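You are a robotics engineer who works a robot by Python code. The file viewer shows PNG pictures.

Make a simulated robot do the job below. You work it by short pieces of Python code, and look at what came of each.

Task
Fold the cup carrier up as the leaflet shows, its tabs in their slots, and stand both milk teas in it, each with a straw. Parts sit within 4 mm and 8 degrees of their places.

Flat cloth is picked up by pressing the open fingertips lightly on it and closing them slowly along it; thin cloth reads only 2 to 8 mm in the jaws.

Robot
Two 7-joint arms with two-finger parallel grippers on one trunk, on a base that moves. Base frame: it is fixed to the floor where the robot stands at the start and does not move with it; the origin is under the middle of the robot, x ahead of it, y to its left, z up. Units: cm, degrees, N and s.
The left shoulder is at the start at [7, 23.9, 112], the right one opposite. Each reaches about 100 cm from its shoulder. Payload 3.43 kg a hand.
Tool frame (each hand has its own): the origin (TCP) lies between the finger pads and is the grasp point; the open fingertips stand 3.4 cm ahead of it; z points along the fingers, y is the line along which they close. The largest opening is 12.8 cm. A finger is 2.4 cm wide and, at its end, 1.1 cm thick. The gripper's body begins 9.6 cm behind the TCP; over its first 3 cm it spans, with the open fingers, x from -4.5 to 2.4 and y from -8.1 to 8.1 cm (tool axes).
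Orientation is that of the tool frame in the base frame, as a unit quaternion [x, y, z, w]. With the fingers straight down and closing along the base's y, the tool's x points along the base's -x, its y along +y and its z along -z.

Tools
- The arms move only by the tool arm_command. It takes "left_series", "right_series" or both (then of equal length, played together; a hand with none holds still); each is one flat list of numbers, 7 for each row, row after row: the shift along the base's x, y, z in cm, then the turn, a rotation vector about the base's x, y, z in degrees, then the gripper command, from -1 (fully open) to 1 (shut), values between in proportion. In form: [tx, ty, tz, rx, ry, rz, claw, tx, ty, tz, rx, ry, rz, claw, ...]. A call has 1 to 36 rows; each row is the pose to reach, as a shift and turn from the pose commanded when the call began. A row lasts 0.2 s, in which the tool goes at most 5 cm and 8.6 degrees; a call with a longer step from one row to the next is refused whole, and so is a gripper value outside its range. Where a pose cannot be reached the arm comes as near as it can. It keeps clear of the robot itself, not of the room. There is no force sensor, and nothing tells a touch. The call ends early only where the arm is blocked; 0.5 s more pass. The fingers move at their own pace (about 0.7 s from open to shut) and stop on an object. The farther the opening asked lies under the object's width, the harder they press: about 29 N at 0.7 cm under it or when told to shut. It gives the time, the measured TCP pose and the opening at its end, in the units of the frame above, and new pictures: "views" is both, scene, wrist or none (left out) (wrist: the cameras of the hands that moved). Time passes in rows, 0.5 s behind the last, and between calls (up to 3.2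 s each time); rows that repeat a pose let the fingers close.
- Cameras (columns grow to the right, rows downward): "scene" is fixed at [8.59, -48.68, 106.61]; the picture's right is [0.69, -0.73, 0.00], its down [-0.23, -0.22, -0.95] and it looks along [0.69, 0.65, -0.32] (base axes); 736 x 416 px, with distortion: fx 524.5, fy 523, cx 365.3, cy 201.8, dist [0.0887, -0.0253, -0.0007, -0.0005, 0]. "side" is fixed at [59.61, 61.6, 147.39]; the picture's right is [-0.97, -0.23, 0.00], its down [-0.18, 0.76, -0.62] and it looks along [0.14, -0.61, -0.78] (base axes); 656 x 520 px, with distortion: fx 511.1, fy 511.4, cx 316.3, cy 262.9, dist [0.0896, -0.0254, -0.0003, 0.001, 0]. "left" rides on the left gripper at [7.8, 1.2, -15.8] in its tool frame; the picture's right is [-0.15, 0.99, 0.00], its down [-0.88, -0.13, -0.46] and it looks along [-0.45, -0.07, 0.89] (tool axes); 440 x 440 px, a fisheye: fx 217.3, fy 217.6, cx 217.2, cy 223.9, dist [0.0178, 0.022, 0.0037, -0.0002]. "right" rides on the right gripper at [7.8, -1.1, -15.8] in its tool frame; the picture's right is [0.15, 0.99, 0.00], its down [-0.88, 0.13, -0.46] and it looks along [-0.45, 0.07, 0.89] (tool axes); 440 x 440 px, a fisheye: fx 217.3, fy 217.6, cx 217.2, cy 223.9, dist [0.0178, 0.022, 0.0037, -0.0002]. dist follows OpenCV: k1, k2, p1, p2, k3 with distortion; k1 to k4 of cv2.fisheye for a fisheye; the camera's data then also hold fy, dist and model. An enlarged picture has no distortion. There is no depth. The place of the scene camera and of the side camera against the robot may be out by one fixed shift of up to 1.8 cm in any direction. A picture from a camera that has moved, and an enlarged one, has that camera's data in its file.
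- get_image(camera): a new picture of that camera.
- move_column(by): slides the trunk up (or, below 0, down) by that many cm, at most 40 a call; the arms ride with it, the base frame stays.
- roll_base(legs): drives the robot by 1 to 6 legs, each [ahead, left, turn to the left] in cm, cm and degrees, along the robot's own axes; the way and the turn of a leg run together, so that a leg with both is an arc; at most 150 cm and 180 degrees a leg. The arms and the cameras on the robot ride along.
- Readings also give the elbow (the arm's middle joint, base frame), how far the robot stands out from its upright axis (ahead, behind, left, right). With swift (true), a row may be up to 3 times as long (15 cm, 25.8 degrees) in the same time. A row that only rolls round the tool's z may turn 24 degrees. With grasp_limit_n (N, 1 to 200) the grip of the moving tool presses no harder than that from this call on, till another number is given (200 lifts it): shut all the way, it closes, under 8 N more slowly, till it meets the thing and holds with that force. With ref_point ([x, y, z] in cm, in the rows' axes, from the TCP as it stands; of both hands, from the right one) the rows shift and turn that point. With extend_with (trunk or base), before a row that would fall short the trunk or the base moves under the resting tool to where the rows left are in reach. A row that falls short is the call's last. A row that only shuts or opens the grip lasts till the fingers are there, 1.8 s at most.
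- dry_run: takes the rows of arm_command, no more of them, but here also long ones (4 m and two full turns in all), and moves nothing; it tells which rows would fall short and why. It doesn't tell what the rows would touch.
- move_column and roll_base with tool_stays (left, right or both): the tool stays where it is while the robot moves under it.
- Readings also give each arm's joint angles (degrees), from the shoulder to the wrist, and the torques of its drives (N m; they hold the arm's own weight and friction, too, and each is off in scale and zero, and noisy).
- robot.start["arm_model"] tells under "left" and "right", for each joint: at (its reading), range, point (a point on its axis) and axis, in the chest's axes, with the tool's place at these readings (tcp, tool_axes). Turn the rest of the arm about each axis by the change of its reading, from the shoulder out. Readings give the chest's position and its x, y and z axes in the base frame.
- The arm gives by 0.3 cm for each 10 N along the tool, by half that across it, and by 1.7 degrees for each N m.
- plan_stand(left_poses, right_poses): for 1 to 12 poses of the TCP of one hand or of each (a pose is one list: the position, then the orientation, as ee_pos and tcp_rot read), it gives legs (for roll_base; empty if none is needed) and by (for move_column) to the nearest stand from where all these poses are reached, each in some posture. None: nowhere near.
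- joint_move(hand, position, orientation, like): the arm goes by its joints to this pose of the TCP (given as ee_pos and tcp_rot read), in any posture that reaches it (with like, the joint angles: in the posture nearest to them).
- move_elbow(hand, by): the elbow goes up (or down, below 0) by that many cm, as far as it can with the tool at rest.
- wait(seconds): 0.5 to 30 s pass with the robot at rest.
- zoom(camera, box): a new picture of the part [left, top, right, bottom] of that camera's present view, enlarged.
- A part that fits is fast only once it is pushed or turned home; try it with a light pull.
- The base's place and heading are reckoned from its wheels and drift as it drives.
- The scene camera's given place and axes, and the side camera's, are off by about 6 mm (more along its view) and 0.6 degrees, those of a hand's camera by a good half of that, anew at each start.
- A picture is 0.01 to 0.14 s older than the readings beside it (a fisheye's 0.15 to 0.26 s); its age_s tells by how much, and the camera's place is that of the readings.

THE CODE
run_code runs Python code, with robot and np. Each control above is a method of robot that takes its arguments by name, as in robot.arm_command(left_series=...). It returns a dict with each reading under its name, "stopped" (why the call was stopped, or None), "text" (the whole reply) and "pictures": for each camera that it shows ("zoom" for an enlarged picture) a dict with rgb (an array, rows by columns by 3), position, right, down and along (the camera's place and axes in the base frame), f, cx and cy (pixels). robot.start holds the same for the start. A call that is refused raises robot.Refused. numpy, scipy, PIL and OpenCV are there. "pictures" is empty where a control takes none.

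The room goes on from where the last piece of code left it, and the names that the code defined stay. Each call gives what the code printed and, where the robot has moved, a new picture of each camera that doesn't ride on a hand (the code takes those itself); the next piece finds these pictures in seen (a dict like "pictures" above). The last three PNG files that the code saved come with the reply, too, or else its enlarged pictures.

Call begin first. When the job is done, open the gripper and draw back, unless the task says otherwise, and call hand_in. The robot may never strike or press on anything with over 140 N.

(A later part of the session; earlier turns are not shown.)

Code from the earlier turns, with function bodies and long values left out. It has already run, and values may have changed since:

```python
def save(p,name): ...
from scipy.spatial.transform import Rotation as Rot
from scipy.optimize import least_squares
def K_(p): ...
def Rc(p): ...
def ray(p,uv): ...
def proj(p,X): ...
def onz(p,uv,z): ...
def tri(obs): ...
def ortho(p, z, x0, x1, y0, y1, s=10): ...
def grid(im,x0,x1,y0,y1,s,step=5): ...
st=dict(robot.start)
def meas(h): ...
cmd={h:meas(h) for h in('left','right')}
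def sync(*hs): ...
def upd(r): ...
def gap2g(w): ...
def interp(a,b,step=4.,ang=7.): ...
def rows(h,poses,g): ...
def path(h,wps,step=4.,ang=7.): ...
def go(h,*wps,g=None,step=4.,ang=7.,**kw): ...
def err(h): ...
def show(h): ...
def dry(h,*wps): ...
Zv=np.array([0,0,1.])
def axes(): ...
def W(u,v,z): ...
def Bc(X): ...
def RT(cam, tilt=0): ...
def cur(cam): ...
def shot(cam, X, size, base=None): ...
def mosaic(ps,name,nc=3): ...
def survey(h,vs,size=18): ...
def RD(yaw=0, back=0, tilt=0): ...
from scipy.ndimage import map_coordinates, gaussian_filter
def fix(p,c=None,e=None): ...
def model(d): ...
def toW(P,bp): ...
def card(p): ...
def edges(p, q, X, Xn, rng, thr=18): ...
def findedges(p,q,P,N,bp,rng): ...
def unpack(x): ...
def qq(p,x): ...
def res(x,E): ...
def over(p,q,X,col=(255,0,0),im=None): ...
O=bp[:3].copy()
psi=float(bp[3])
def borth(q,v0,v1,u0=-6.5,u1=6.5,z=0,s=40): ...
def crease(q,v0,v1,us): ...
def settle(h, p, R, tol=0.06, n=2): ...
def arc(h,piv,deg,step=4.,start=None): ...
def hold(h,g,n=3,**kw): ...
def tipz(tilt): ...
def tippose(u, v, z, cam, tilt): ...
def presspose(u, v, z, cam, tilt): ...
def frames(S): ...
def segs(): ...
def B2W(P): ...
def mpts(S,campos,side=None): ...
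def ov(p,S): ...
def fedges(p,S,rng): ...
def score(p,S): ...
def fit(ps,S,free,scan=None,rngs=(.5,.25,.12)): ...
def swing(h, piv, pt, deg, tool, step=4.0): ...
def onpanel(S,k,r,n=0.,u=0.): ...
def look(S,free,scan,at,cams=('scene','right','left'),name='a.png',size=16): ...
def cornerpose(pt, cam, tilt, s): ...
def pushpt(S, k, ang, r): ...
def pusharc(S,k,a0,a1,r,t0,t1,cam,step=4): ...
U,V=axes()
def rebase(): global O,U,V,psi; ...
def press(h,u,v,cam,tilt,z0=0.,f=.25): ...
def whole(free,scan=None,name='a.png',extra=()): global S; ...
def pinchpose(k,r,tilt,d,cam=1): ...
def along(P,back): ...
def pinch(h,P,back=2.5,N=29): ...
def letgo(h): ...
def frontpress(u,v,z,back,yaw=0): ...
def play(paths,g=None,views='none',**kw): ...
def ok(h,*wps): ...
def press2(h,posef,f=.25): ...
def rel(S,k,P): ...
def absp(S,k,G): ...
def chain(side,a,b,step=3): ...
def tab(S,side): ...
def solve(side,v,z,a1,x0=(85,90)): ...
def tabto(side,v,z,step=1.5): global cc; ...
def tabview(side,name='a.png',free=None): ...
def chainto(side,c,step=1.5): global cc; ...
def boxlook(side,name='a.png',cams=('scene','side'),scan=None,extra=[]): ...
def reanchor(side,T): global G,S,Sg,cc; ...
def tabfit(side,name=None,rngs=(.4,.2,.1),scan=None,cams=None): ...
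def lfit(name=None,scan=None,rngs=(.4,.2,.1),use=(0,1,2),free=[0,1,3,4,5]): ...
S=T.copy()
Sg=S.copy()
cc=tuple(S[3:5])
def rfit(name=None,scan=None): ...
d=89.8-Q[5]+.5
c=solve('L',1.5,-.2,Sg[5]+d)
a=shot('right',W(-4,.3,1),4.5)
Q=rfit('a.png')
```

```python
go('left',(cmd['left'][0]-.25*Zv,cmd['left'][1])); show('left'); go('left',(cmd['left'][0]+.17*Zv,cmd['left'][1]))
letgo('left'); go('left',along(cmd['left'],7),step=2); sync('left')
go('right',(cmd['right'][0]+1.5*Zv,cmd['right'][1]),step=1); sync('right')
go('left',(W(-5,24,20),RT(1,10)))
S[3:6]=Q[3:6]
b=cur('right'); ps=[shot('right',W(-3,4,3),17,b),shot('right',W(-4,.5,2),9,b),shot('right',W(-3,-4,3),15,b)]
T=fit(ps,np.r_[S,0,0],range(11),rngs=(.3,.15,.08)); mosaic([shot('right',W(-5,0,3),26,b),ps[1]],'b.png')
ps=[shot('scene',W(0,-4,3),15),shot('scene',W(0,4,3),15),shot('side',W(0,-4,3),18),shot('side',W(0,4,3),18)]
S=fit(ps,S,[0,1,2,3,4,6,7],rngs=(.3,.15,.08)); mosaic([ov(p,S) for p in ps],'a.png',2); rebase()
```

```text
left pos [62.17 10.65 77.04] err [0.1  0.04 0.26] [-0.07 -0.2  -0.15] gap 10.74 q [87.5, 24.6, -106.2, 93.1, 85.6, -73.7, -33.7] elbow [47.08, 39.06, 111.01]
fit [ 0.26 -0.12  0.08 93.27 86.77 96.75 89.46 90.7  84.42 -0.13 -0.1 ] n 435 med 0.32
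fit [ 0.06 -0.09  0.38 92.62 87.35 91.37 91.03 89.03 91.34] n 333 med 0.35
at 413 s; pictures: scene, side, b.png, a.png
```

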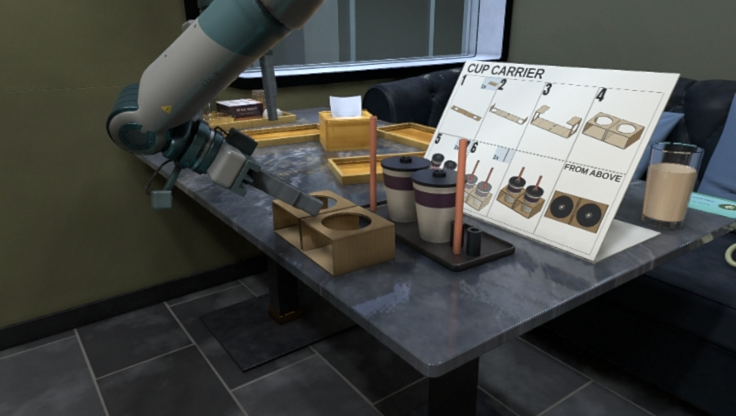

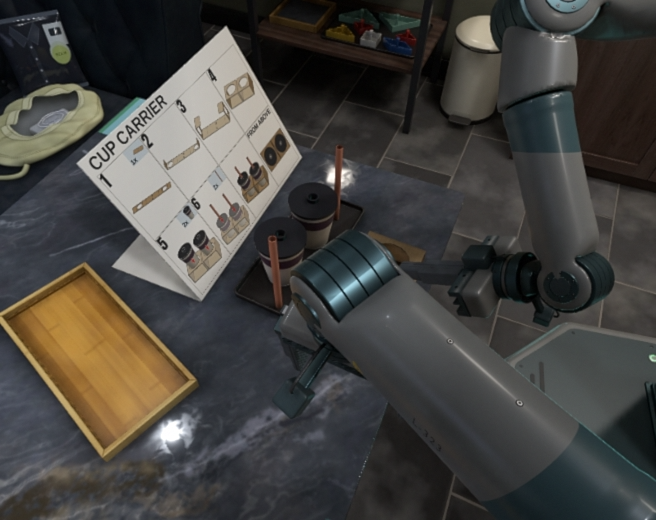

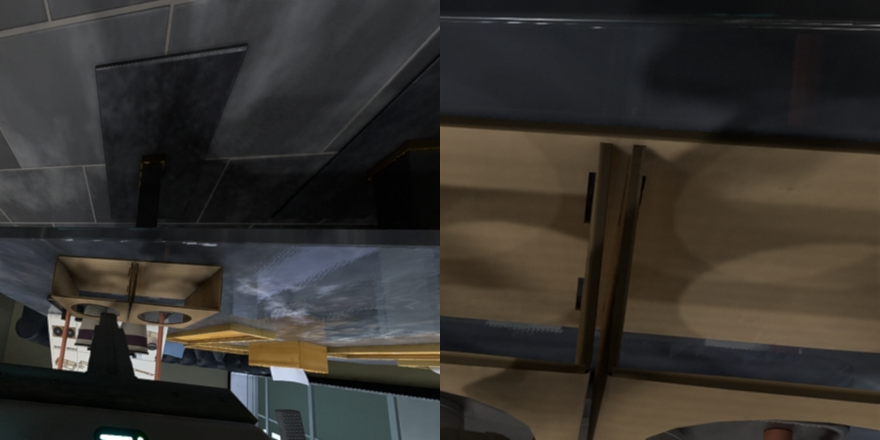

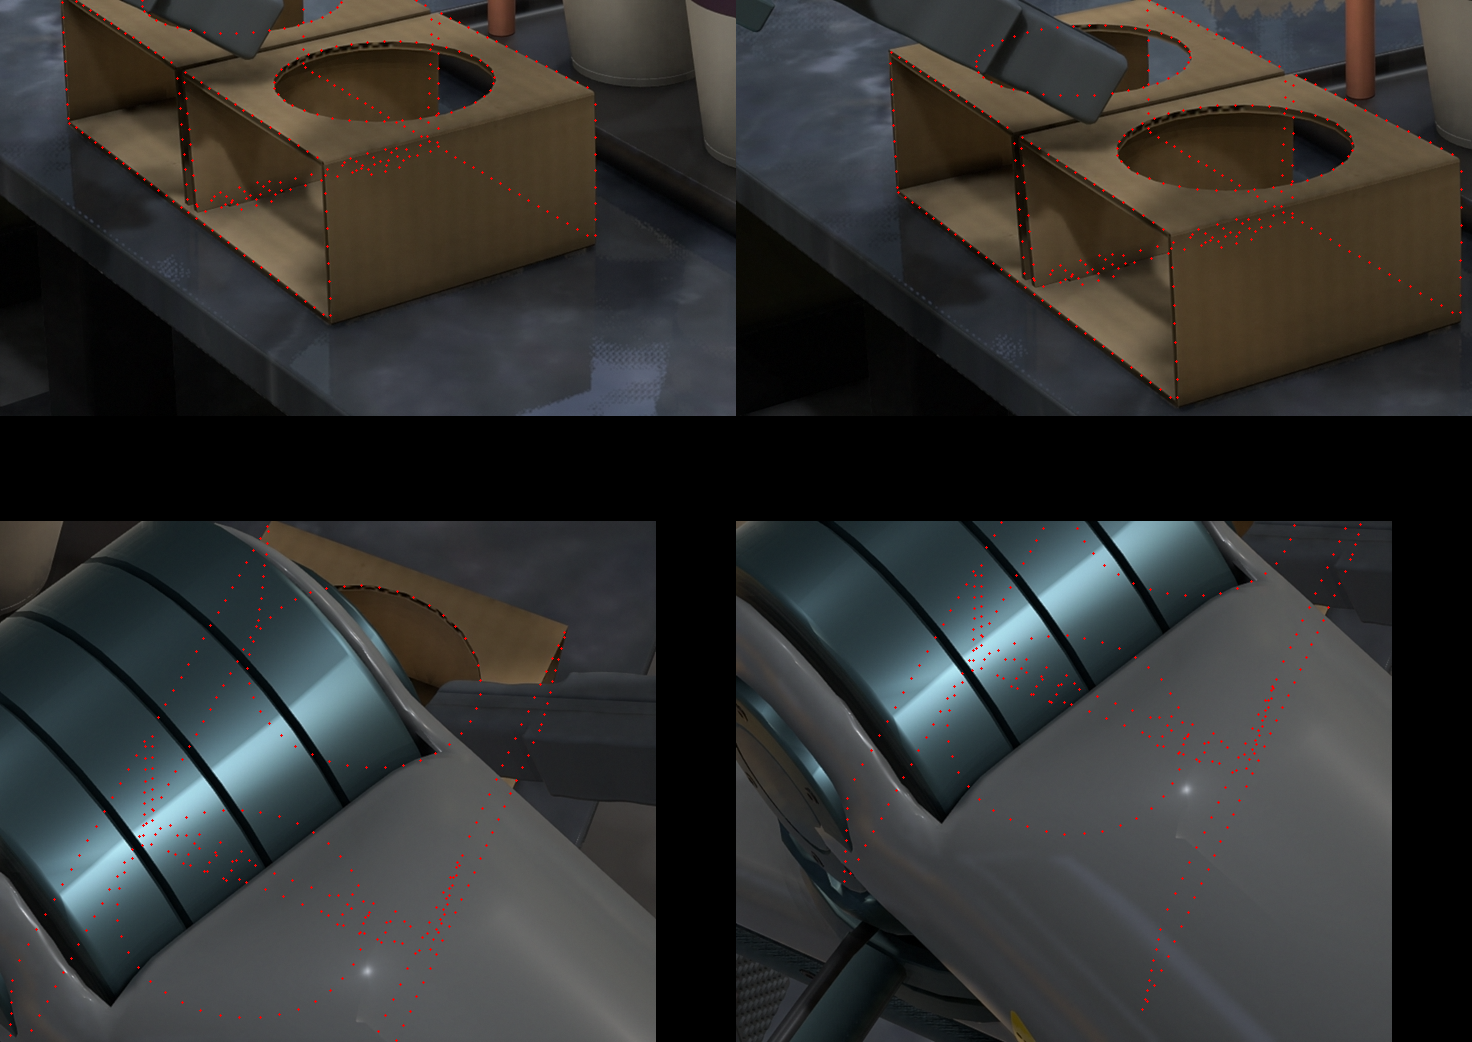

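```python
wr=[(W(-11,-6,14),RD(-10,40)),(W(-12,-14,18),RD(-40,15)),(W(-14,-26,24),RT(1,0))]
ok('right',*wr); go('right',*wr); hold('right',-1,3)
go('left',(W(-16,34,24),RT(1,10)))
ps=[shot('scene',W(0,-4,3),15),shot('scene',W(0,4,3),15),shot('side',W(0,-4,3),18),shot('side',W(0,4,3),18)]
S=fit(ps,S,[0,1,2,3,4,6,7],rngs=(.3,.15,.08)); rebase(); print(O,psi)
A1=shot('scene',[77,2,80],24); A2=shot('side',[77,2,80],28)
save(A1,'a.png'); save(A2,'b.png')
```

```text
fit [ 0.01  0.   -0.07 92.05 88.   91.37 91.11 88.99 91.34] n 660 med 0.32
[61.87  9.45 70.24] -12.786589256727877
at 420 s; pictures: scene, side, a.png, b.png
```

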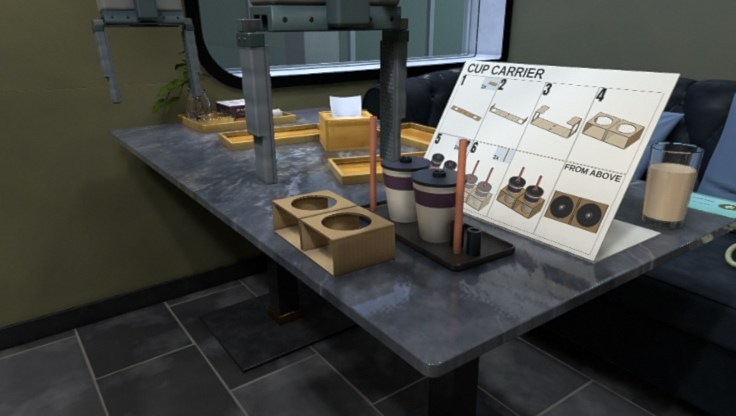

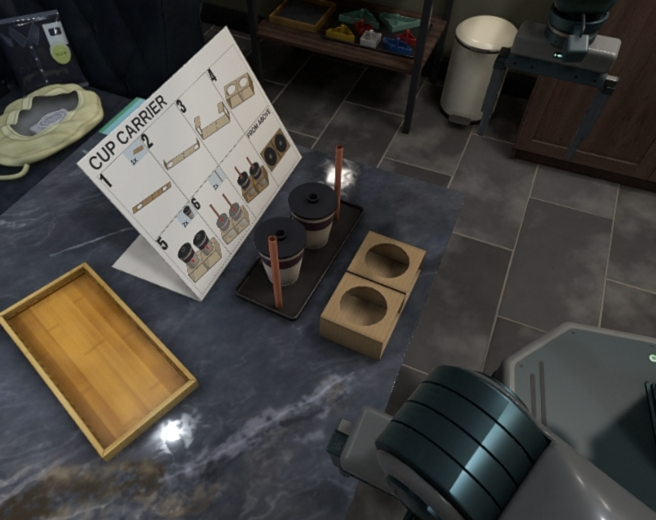

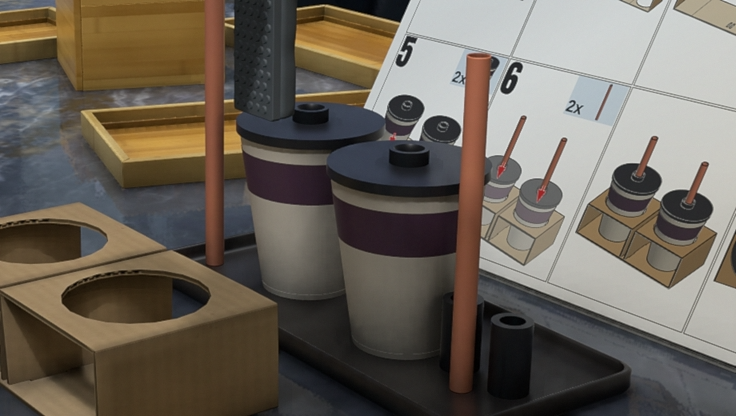

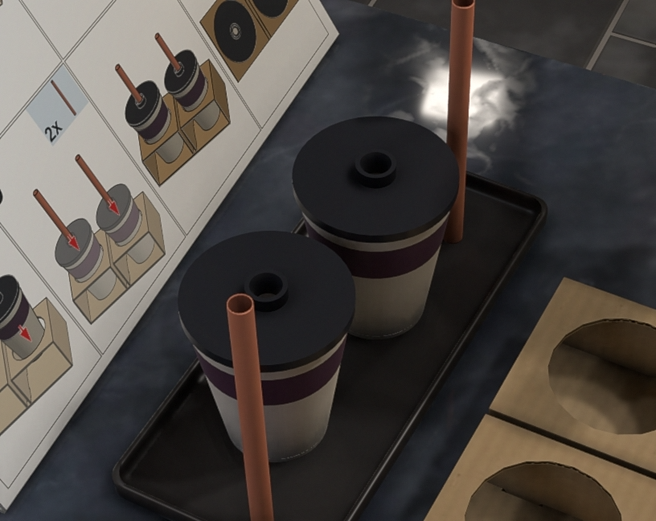

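```python
q1,q2=fix(A1),fix(A2)
cupR,e=tri([(q1,(409,147.5)),(q2,(375.5,163.5))]); print('bossR',cupR,e,Bc(cupR))
cupL,e=tri([(q1,(311,105.5)),(q2,(266.5,286))]); print('bossL',cupL,e,Bc(cupL))
sR,e=tri([(q1,(479,56.5)),(q2,(463,2))]); print('strawR top',sR,e,Bc(sR))
def circ(c,r,z=None,n=48):
    a=np.linspace(0,2*np.pi,n,endpoint=False); return np.c_[c[0]+r*np.cos(a),c[1]+r*np.sin(a),np.full(n,c[2] if z is None else z)]
B1=shot('scene',[77,14.5,81],24); B2=shot('side',[77,14.5,80],20)
for nm,uv in dict(sRbot=(461,389),sLbot=(215,263),cRbot=(392,343),cLbot=(297,286)).items(): print(nm,onz(q1,uv,70.3))
def drawcup(p,c,im=None):
    q=fix(p); im=over(p,q,circ(c,1.1,n=20),im=im); im=over(p,q,circ(c,4.4,c[2]-.75),im=im); im=over(p,q,circ(c,4.4,c[2]-1.35),(0,255,0),im=im); return over(p,q,circ(c,2.9,70.3),im=im)
mosaic([drawcup(A1,cupL,drawcup(A1,cupR)),drawcup(A2,cupL,drawcup(A2,cupR)),B1,B2],'a.png',2)
```

```text
bossR [75.63 -2.09 81.92] [0.0, 0.0] [15.97 -8.21 11.69]
bossL [78.94  7.65 81.96] [0.06, 0.06] [17.05  2.02 11.73]
strawR top [72.39 -8.39 88.46] [0.01, 0.01] [ 14.21 -15.07  18.23]
sRbot [[72.73 -8.19 70.3 ]]
sLbot [[78.16 14.82 70.3 ]]
cRbot [[75.27 -1.72 70.3 ]]
cLbot [[78.58  8.15 70.3 ]]
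at 420 s; pictures: a.png
```

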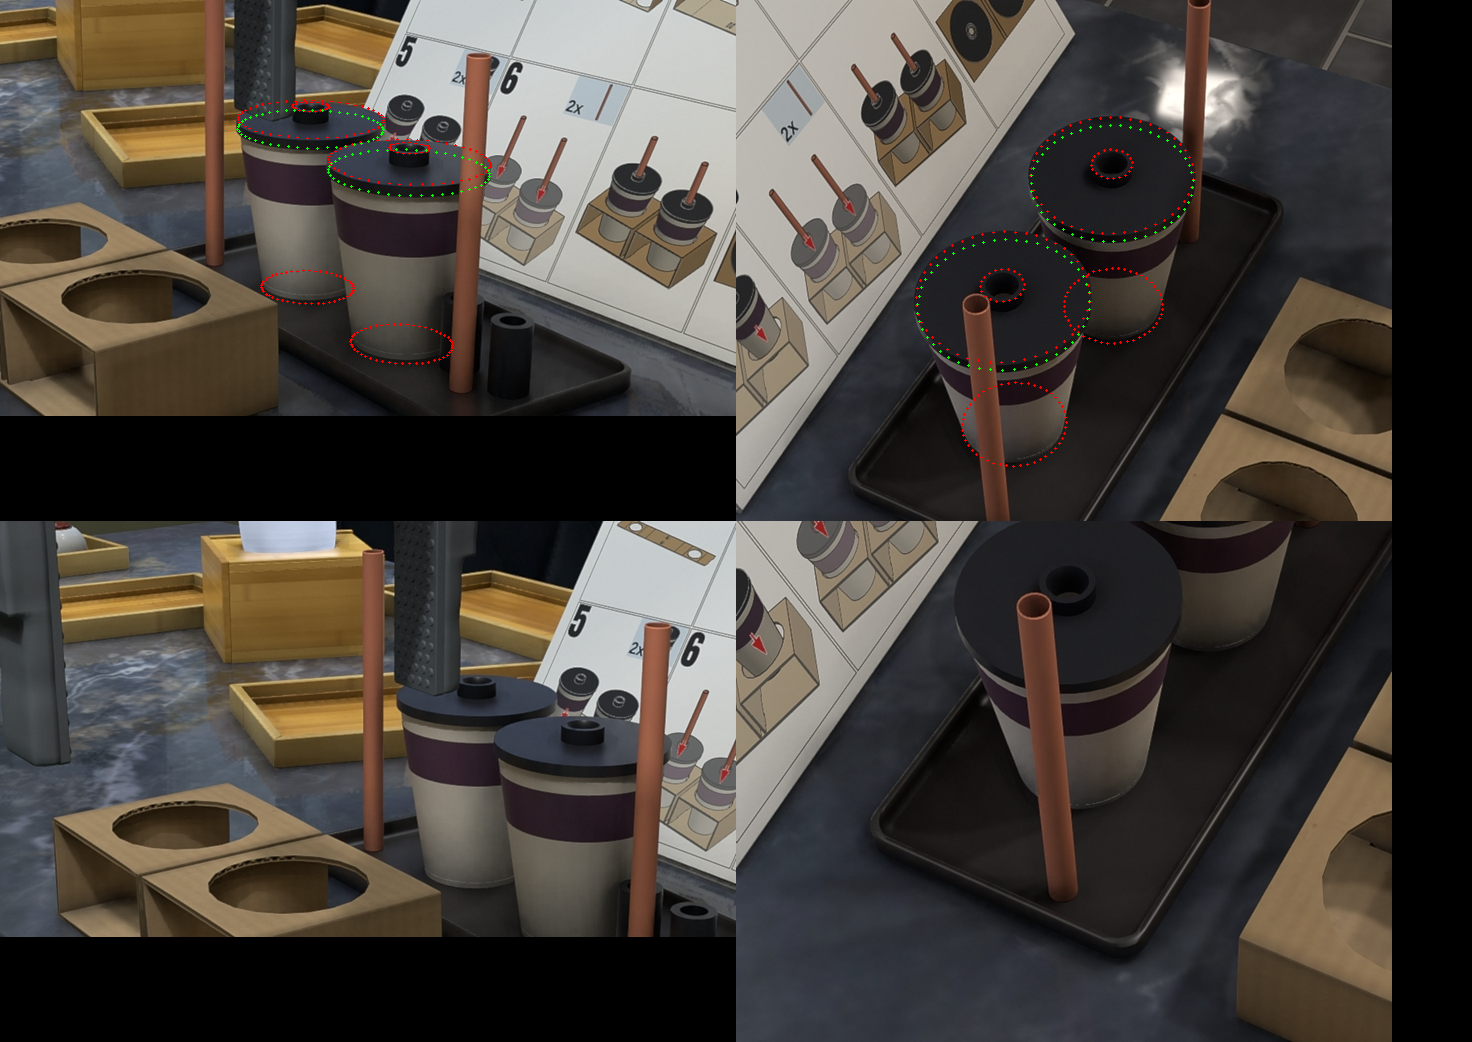

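```python
sL,e=tri([(fix(B1),(373,552)-np.array([0,521])),(fix(B2),(1034-736,606-521))]); print('strawL',sL,e,Bc(sL))
def at(c,z): return np.array([c[0],c[1],z])
print(dry('right',(at(cupR,96),RT(1)),(at(cupR,82),RT(1)),(at(cupR,90),RT(1)),(W(0,-5.4,19),RT(1))))
print(dry('left',(at(cupL,96),RT(1)),(at(cupL,82),RT(1)),(at(cupL,90),RT(1)),(W(0,5.4,19),RT(1))))
wp=[(W(0,-12,26),RT(1)),(at(cupR,96),RT(1))]; ok('right',*wp)
go('right',*wp,g=gap2g(11)); sync('right')
go('right',(at(cupR,87),RT(1)),step=2); show('right')
a=shot('right',cupR,18); b=shot('scene',cupR,16); c=shot('side',cupR,22)
mosaic([drawcup(p,cupR) for p in(a,b,c)],'a.png',2)
```

```text
strawL [77.8  14.47 88.51] [0.01, 0.01] [14.42  8.42 18.27]
every row is in reach
every row is in reach
right pos [75.55 -2.17 86.76] err [-0.08 -0.08 -0.24] [-0.25 -0.05  0.2 ] gap 10.96 q [89.2, 5.3, -94.7, 52.5, -88.0, 85.6, -30.2] elbow [49.85, -24.94, 112.78]
at 424 s; pictures: scene, side, a.png
```

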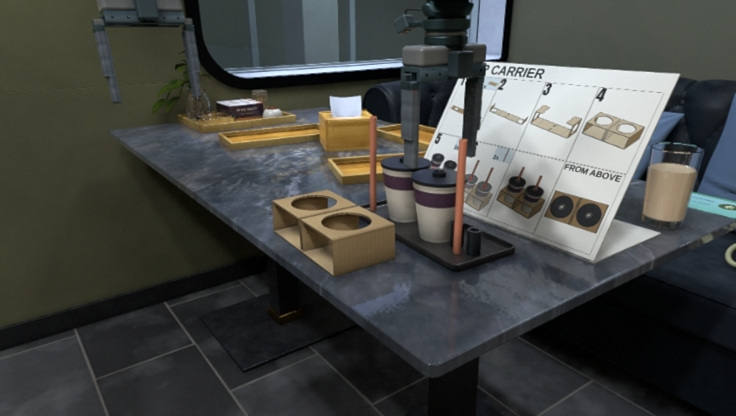

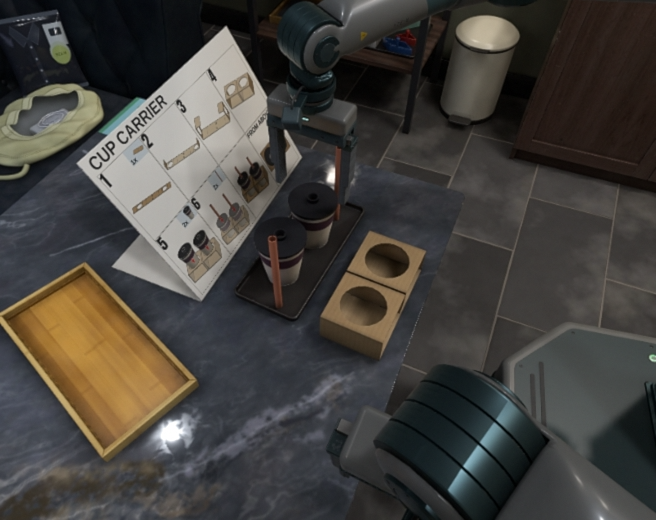

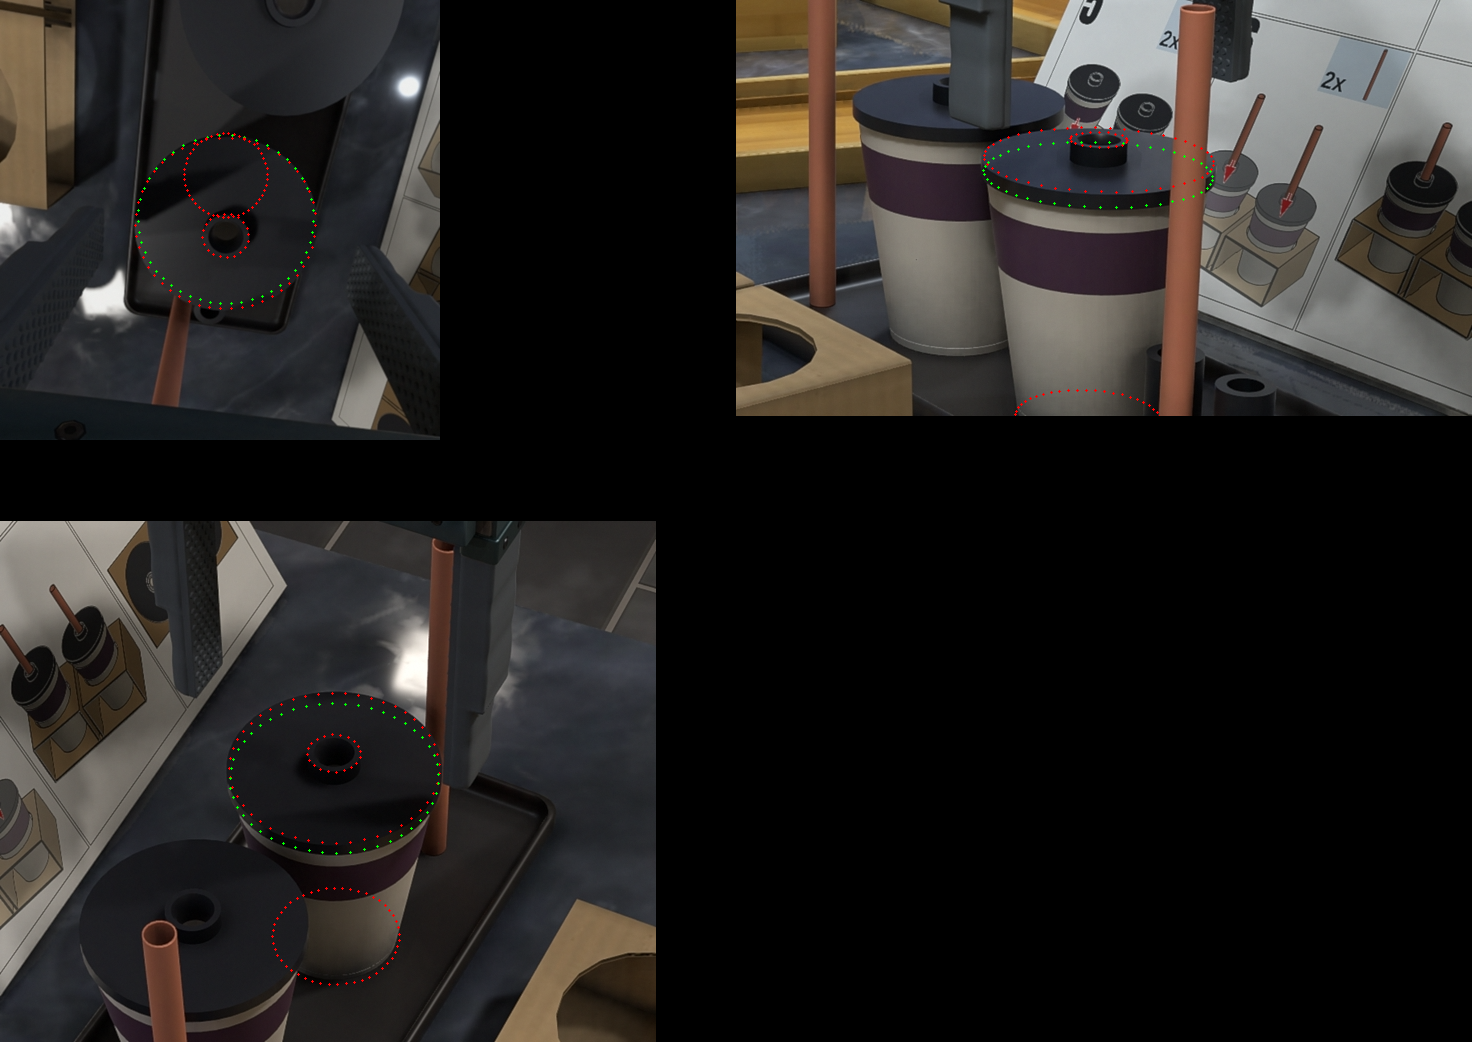

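```python
go('right',(at(cupR,82.2)+[.05,.05,0],RT(1)),step=1.5); show('right')
hold('right',gap2g(9.6),2,grasp_limit_n=14); hold('right',1,5); show('right')
g0=meas('right')[0].copy()
go('right',(cmd['right'][0]+1.6*Zv,RT(1)),step=.6); show('right')
c1_=cupR+meas('right')[0]-g0
a=shot('right',c1_,18); b=shot('scene',c1_-5*Zv,18); c=shot('side',c1_-4*Zv,22)
mosaic([drawcup(p,c1_) for p in(a,b,c)],'a.png',2)
```

```text
right pos [75.84 -2.11 81.97] err [ 0.16 -0.07 -0.23] [-0.25 -0.05  0.2 ] gap 10.96 q [85.6, 4.4, -95.9, 50.2, -89.7, 82.2, -31.4] elbow [49.66, -24.15, 110.4]
right pos [75.68 -2.19 82.03] err [-0.   -0.15 -0.17] [-0.27 -0.21  0.2 ] gap 9.0 q [85.6, 4.5, -95.9, 50.3, -89.7, 82.1, -31.3] elbow [49.97, -23.96, 110.46]
right pos [75.89 -2.13 83.7 ] err [ 0.21 -0.09 -0.1 ] [-0.32  0.04  0.2 ] gap 9.0 q [86.9, 4.5, -95.5, 50.8, -89.1, 83.6, -31.1] elbow [50.07, -24.13, 111.51]
at 429 s; pictures: scene, side, a.png
```

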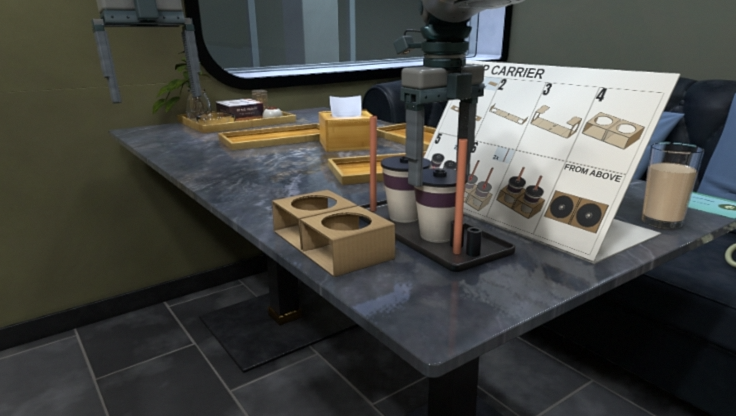

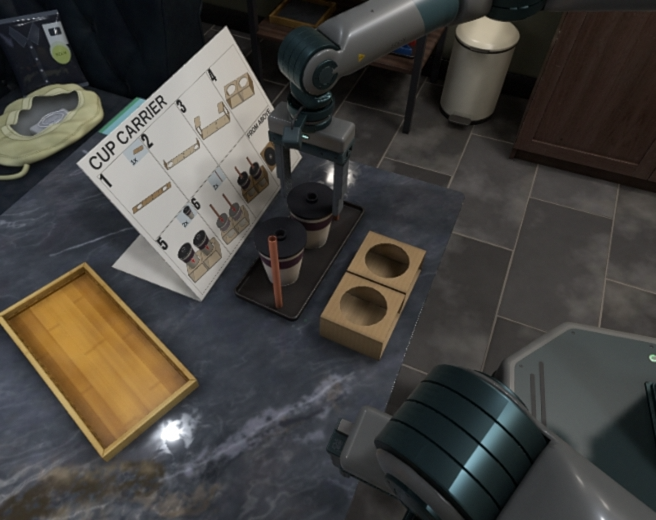

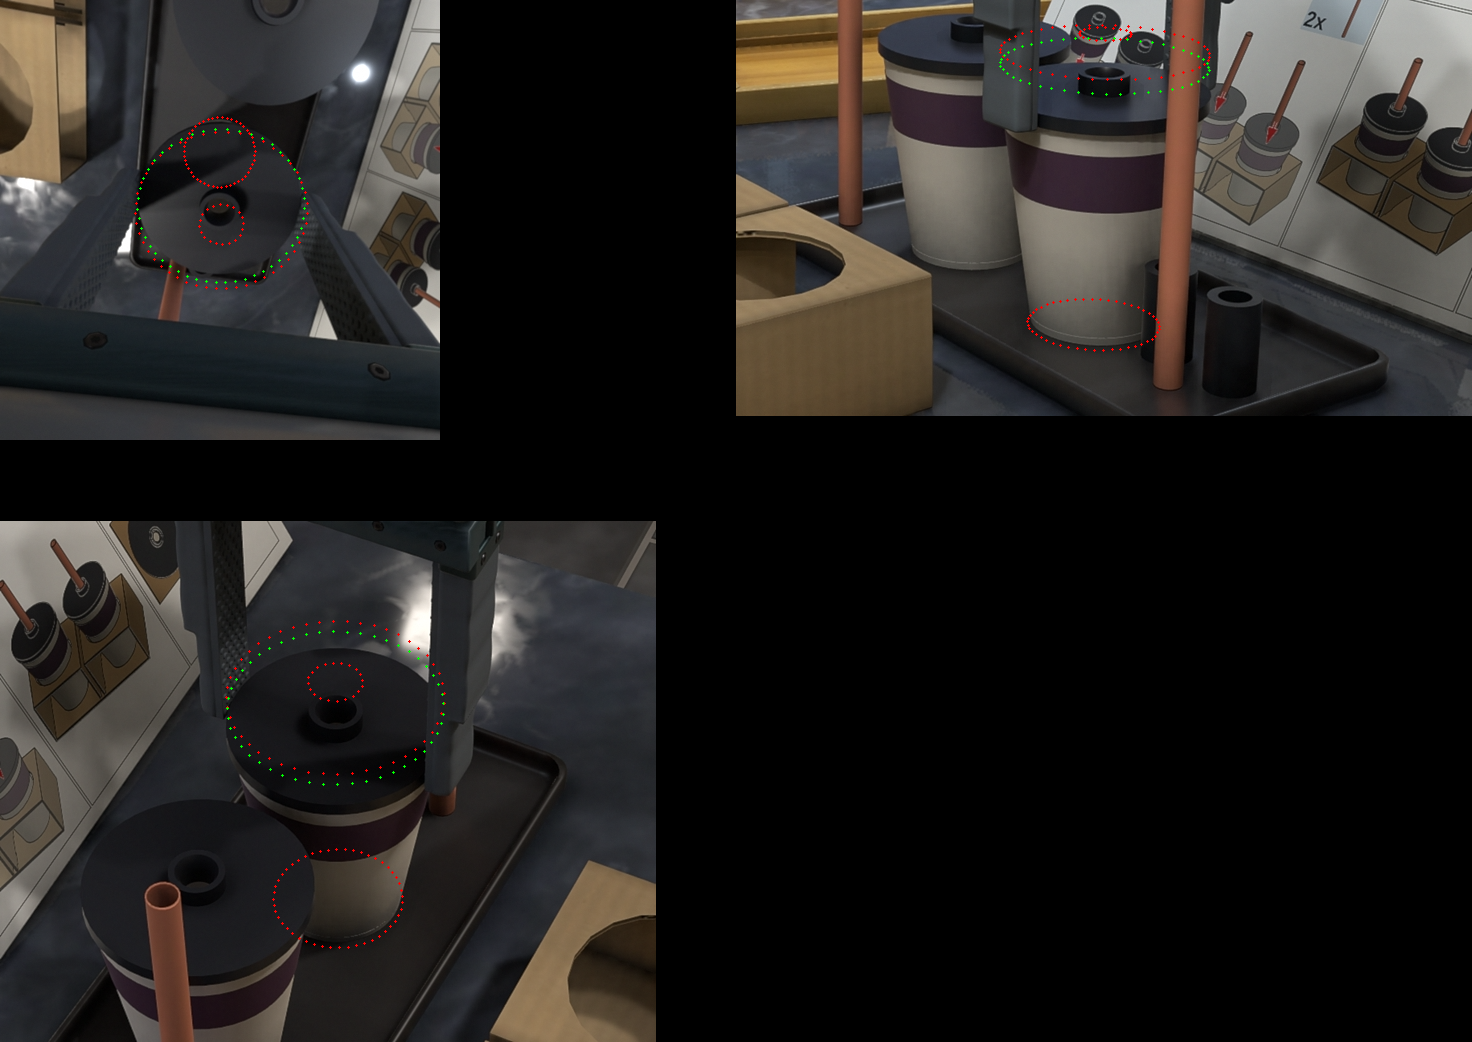

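```python
hold('right',gap2g(10.4),3)
go('right',(at(cupR,82.2)-[.03,-.1,0],RT(1)),step=1); show('right')
for k in range(3):
    hold('right',1,3,grasp_limit_n=22); print(st['right_finger_gap'],err('right')[0])
a=shot('right',cupR,14); b=shot('scene',cupR-1*Zv,9); c=shot('side',cupR-1*Zv,14)
mosaic([a,b,c],'a.png',2)
```

```text
right pos [75.71 -1.98 82.  ] err [ 0.11  0.01 -0.2 ] [-0.25 -0.05  0.2 ] gap 10.38 q [85.6, 4.6, -95.9, 50.9, -89.8, 82.2, -30.9] elbow [49.73, -24.08, 110.32]
8.99 [ 0.13 -0.01 -0.22]
8.99 [ 0.13 -0.03 -0.22]
8.99 [ 0.13 -0.03 -0.22]
at 434 s; pictures: scene, side, a.png
```

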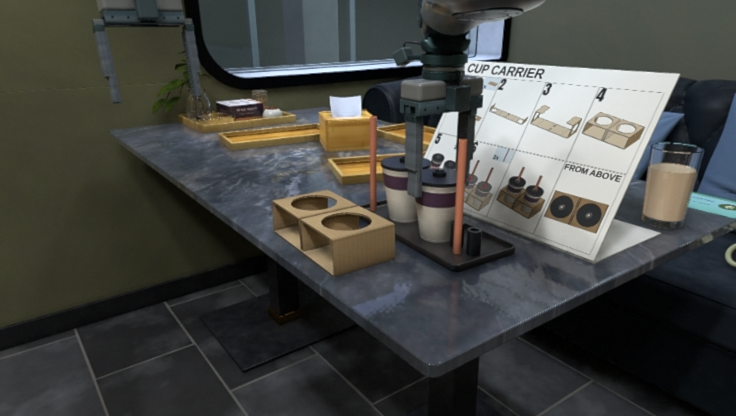

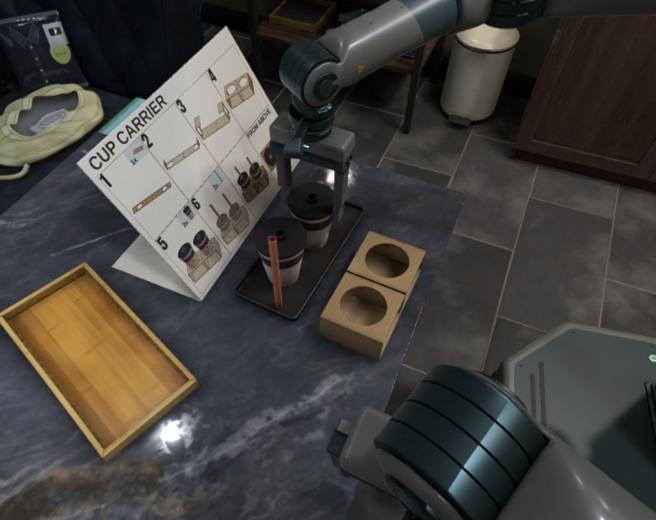

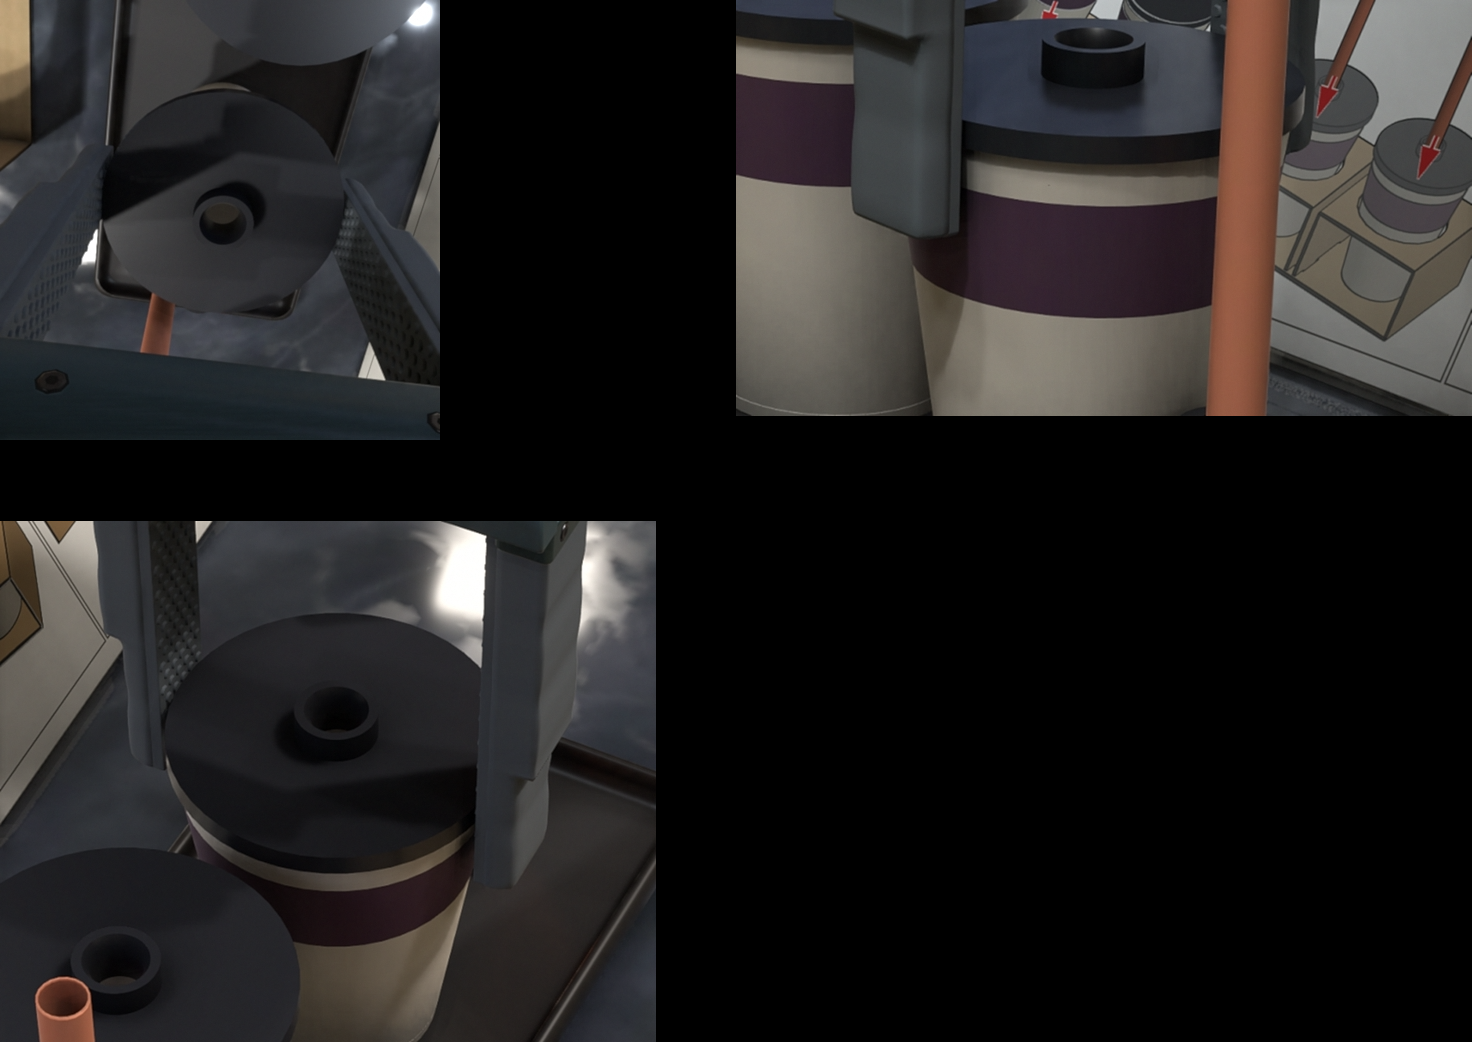

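```python
def lidpose(c0,name=None,cams=('scene','side'),extra=[]):
    ps=[shot(c,c0-1*Zv,12) for c in cams]; return ps
g0=meas('right')[0].copy(); print(st['right_joint torques'])
go('right',(cmd['right'][0]+1.0*Zv,RT(1)),step=.3); show('right'); print(st['right_joint torques'])
c1_=cupR+meas('right')[0]-g0
a=shot('scene',cupR-5*Zv,15); upd(robot.wait(seconds=3)); b=shot('scene',cupR-5*Zv,15); print(st['right_joint torques'])
mosaic([drawcup(p,c1_) for p in(a,b)],'a.png',2)
```

```text
[29.69, 0.38, 4.76, -0.29, 0.11, 0.22, 0.1]
right pos [75.72 -1.99 82.99] err [ 0.12  0.   -0.21] [-0.32  0.04  0.2 ] gap 8.99 q [86.3, 4.6, -95.6, 50.9, -89.4, 83.1, -30.9] elbow [49.75, -23.99, 111.27]
[32.98, 0.57, 6.61, -0.72, 0.06, 0.14, 0.13]
[32.38, 0.94, 5.45, -0.43, -0.04, 0.18, 0.12]
at 438 s; pictures: scene, side, a.png
```

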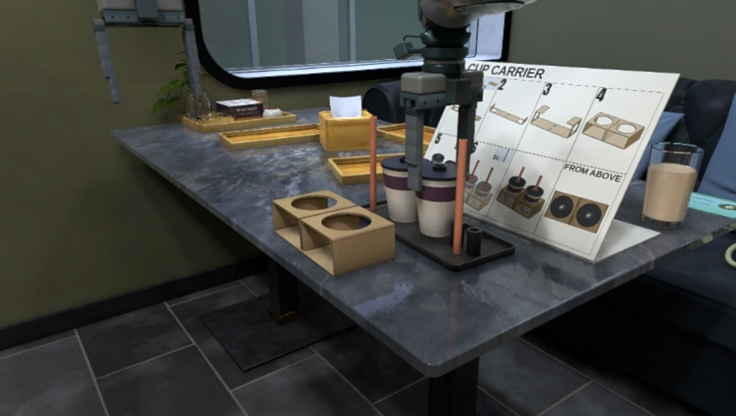

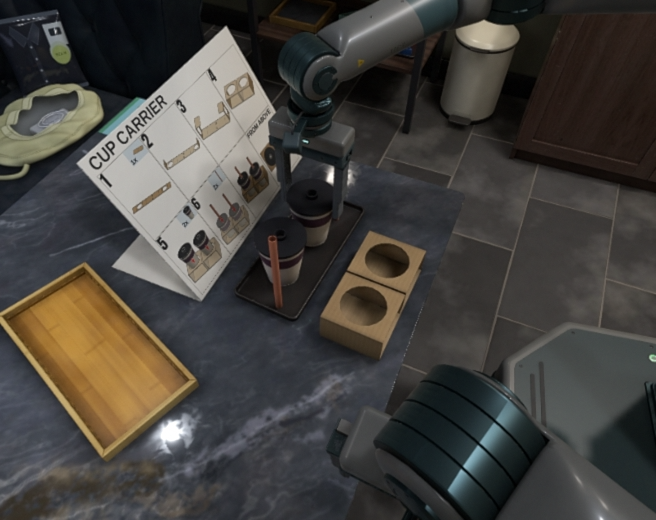

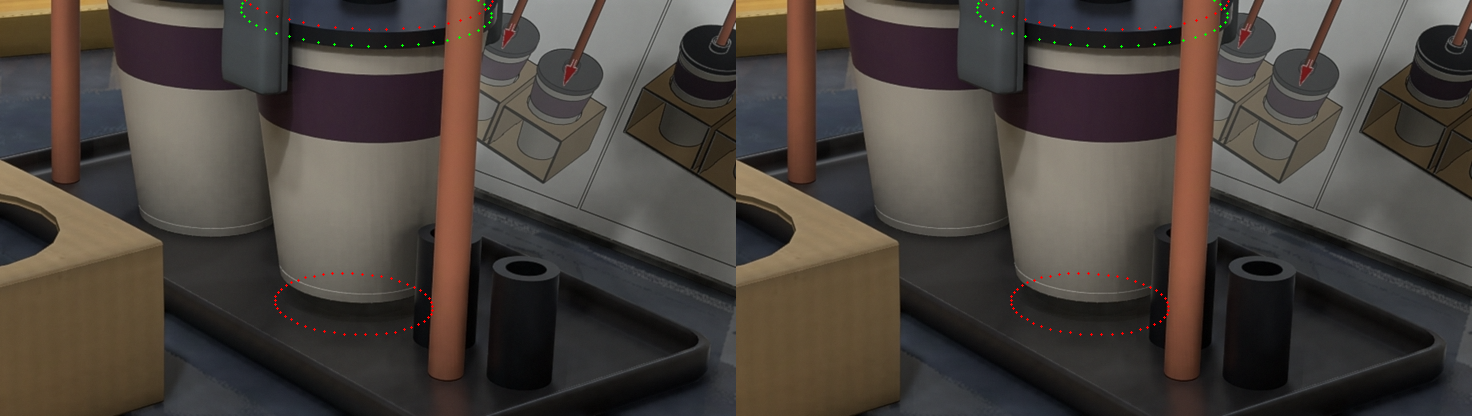

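```python
hold('right',1,2,grasp_limit_n=28)
def smooth(h,*wps,v=1.6):
    pts=[cmd[h]]+[(np.array(p,float),R) for p,R in wps]; out=[]
    for a,b in zip(pts[:-1],pts[1:]):
        dr=(b[1]*a[1].inv()).as_rotvec(); n=int(max(2,np.ceil(np.linalg.norm(b[0]-a[0])/v*1.57),np.ceil(np.degrees(np.linalg.norm(dr))/5*1.57)))
        for k in range(1,n+1):
            f=(1-np.cos(np.pi*k/n))/2; out.append((a[0]+(b[0]-a[0])*f,Rot.from_rotvec(dr*f)*a[1]))
    return play({h:out})
smooth('right',(at(cmd['right'][0],90),RT(1)))
print(Bc(cmd['right'][0])); b0=Bc(cmd['right'][0])
smooth('right',(W(8,b0[1]+.2,b0[2]),RT(1)),(W(0,-5.38,b0[2]),RT(1))); show('right')
c1_=cupR+meas('right')[0]-g0; print(Bc(c1_))
def drawcup(p,c,im=None,bot=11.45):
    q=fix(p); im=over(p,q,circ(c,1.12,n=20),im=im); im=over(p,q,circ(c,4.5,c[2]-.8),im=im); im=over(p,q,circ(c,4.5,c[2]-1.35),(0,255,0),im=im); return over(p,q,circ(c,2.8,c[2]-bot),im=im)
ps=[shot('scene',c1_-8*Zv,20),shot('side',c1_-8*Zv,22),shot('right',c1_-3*Zv,18)]
mosaic([drawcup(p,c1_) for p in ps],'a.png',2)
```

```text
[15.92 -8.12 19.76]
right pos [60.61  4.19 89.72] err [-0.07 -0.02 -0.28] [-0.27 -0.21  0.2 ] gap 8.98 q [94.2, 9.9, -95.5, 87.9, -86.1, 85.3, 0.2] elbow [49.57, -28.01, 116.03]
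[-0.14 -5.51 19.43]
at 445 s; pictures: scene, side, a.png
```

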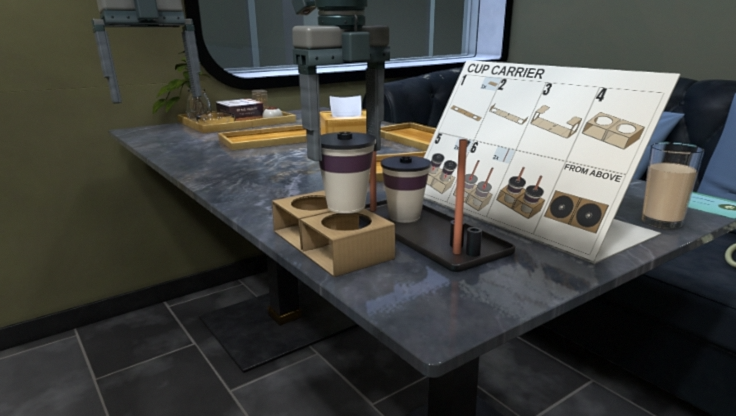

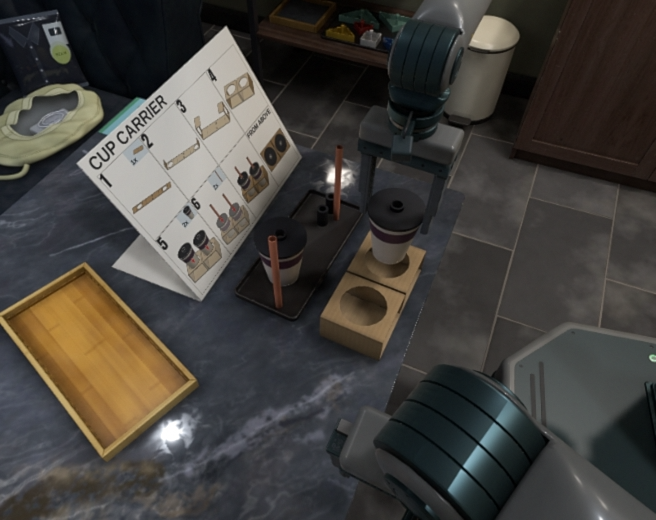

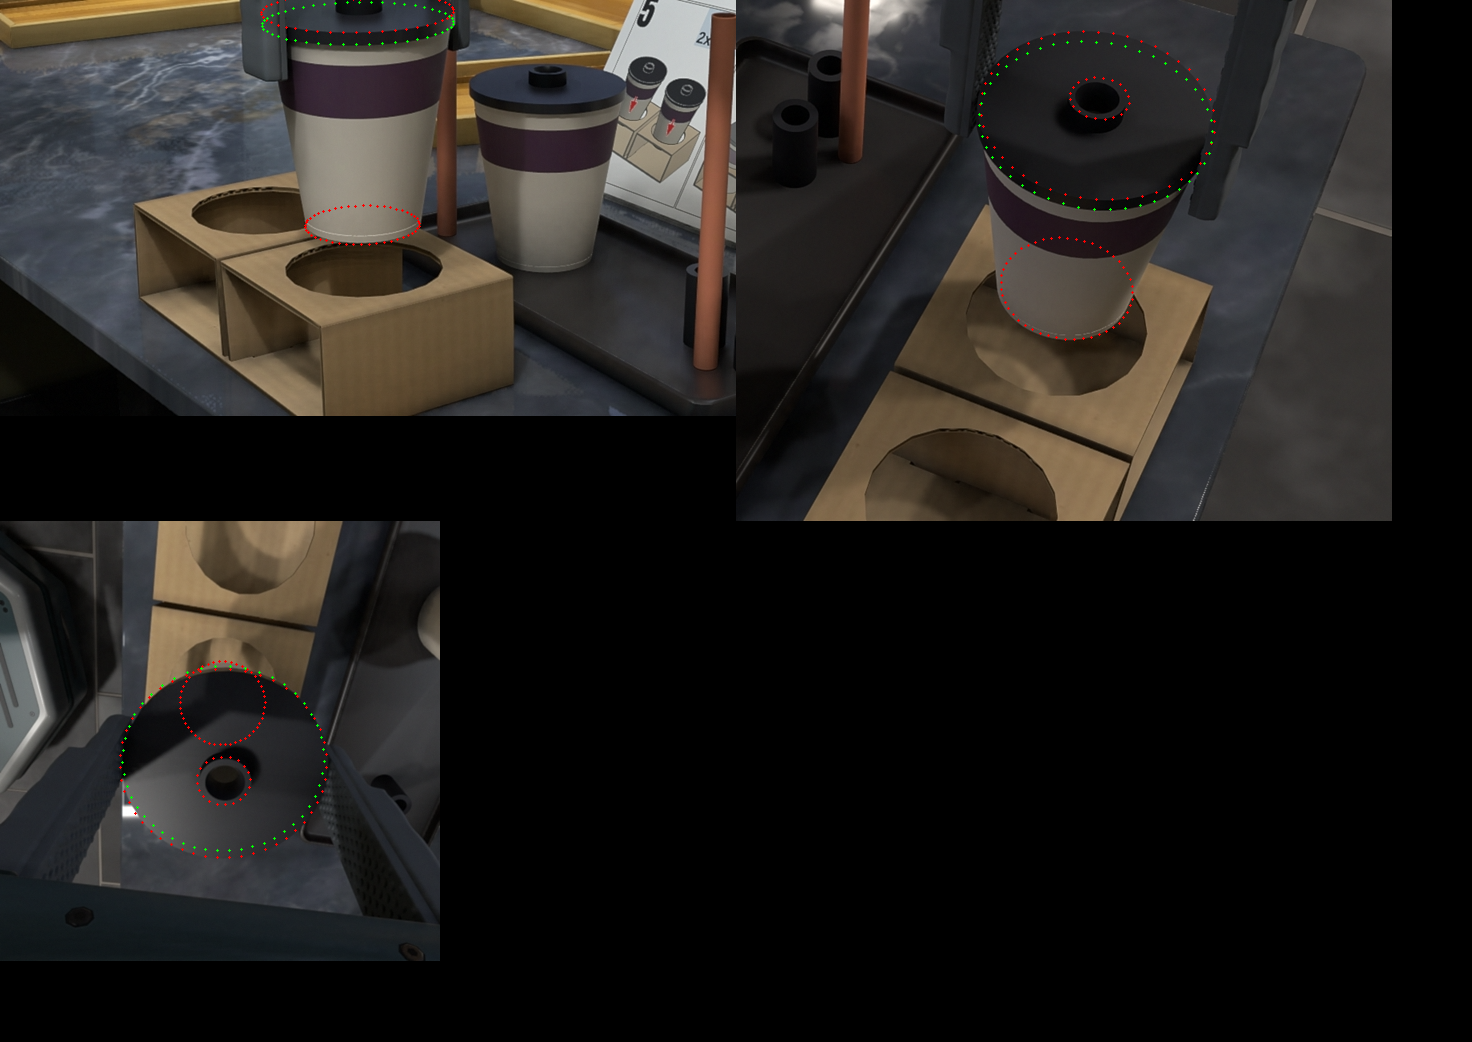

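```python
def bandfit(c0,r0=3.8,fixr=False,name=None,cams=('scene','side')):
    ps=[shot(c,c0,11) for c in cams]; y=np.r_[c0,r0]
    for rng in(18,6,3):
        obs=[]
        for p in ps:
            q=fix(p); az=np.arctan2(*(q['position']-y[:3])[1::-1]); a=az+np.radians(np.linspace(-68,68,45))
            Xs=np.c_[y[0]+y[3]*np.cos(a),y[1]+y[3]*np.sin(a),np.full(len(a),y[2])]; uv=proj(q,Xs)
            tg=proj(q,Xs+.05*np.c_[-np.sin(a),np.cos(a),0*a])-uv; n=np.c_[-tg[:,1],tg[:,0]]; n/=np.linalg.norm(n,axis=1)[:,None]; n*=np.sign(n[:,1:2])
            Gc=gaussian_filter(p['rgb'][...,1].astype(float),.8); t=np.arange(-rng-2,rng+2.01,.25)
            for ai,u_,n_ in zip(a,uv,n):
                xy=u_+t[:,None]*n_; f=map_coordinates(Gc,xy.T[::-1],order=1,mode='nearest'); g=f[16:]-f[:-16]; k=np.argmax(g)
                if g[k]<12 or k in(0,len(g)-1): continue
                wt=np.clip(np.diff(f[k:k+17]),0,None)**2; obs.append((q,ai,u_+n_*(wt*(t[k:k+16]+.125)).sum()/wt.sum(),n_))
        f=lambda y: np.array([(proj(q,[y[0]+y[3]*np.cos(a),y[1]+y[3]*np.sin(a),y[2]])[0]-u_)@n_ for q,a,u_,n_ in obs]+[(y[3]-r0)*(300 if fixr else 1)])
        s=least_squares(f,y,loss='soft_l1',f_scale=.7); y=s.x
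    print('band',y,'blank frame',Bc(y[:3]),len(obs),round(float(np.median(abs(s.fun))),2))
    if name: mosaic([over(p,fix(p),circ(y[:3],y[3])) for p in ps],name,2)
    return y
bl=bandfit(cupL-4.7*Zv,name='b.png'); dband=cupL[2]-bl[2]; rband=bl[3]
p=cmd['right'][0]+.07*U+.1*V
smooth('right',(p-2*Zv,RT(1)),(p-7.4*Zv,RT(1)),v=1.); show('right')
c1_=cupR+meas('right')[0]-g0; print(Bc(c1_))
y=bandfit(c1_-dband*Zv,rband,True,'a.png')
```

```text
band [78.97  7.64 76.9   3.79] blank frame [17.07  2.02  6.66] 84 0.14
right pos [60.75  4.3  82.52] err [-0.02  0.01 -0.08] [ 0.05 -0.25  0.29] gap 8.98 q [88.6, 9.3, -98.8, 86.6, -91.3, 80.8, 0.1] elbow [49.47, -28.02, 111.55]
[-0.03 -5.37 12.23]
band [60.69  4.21 77.33  3.79] blank frame [ 0.01 -5.37  7.09] 89 0.2
at 448 s; pictures: scene, side, b.png, a.png
```

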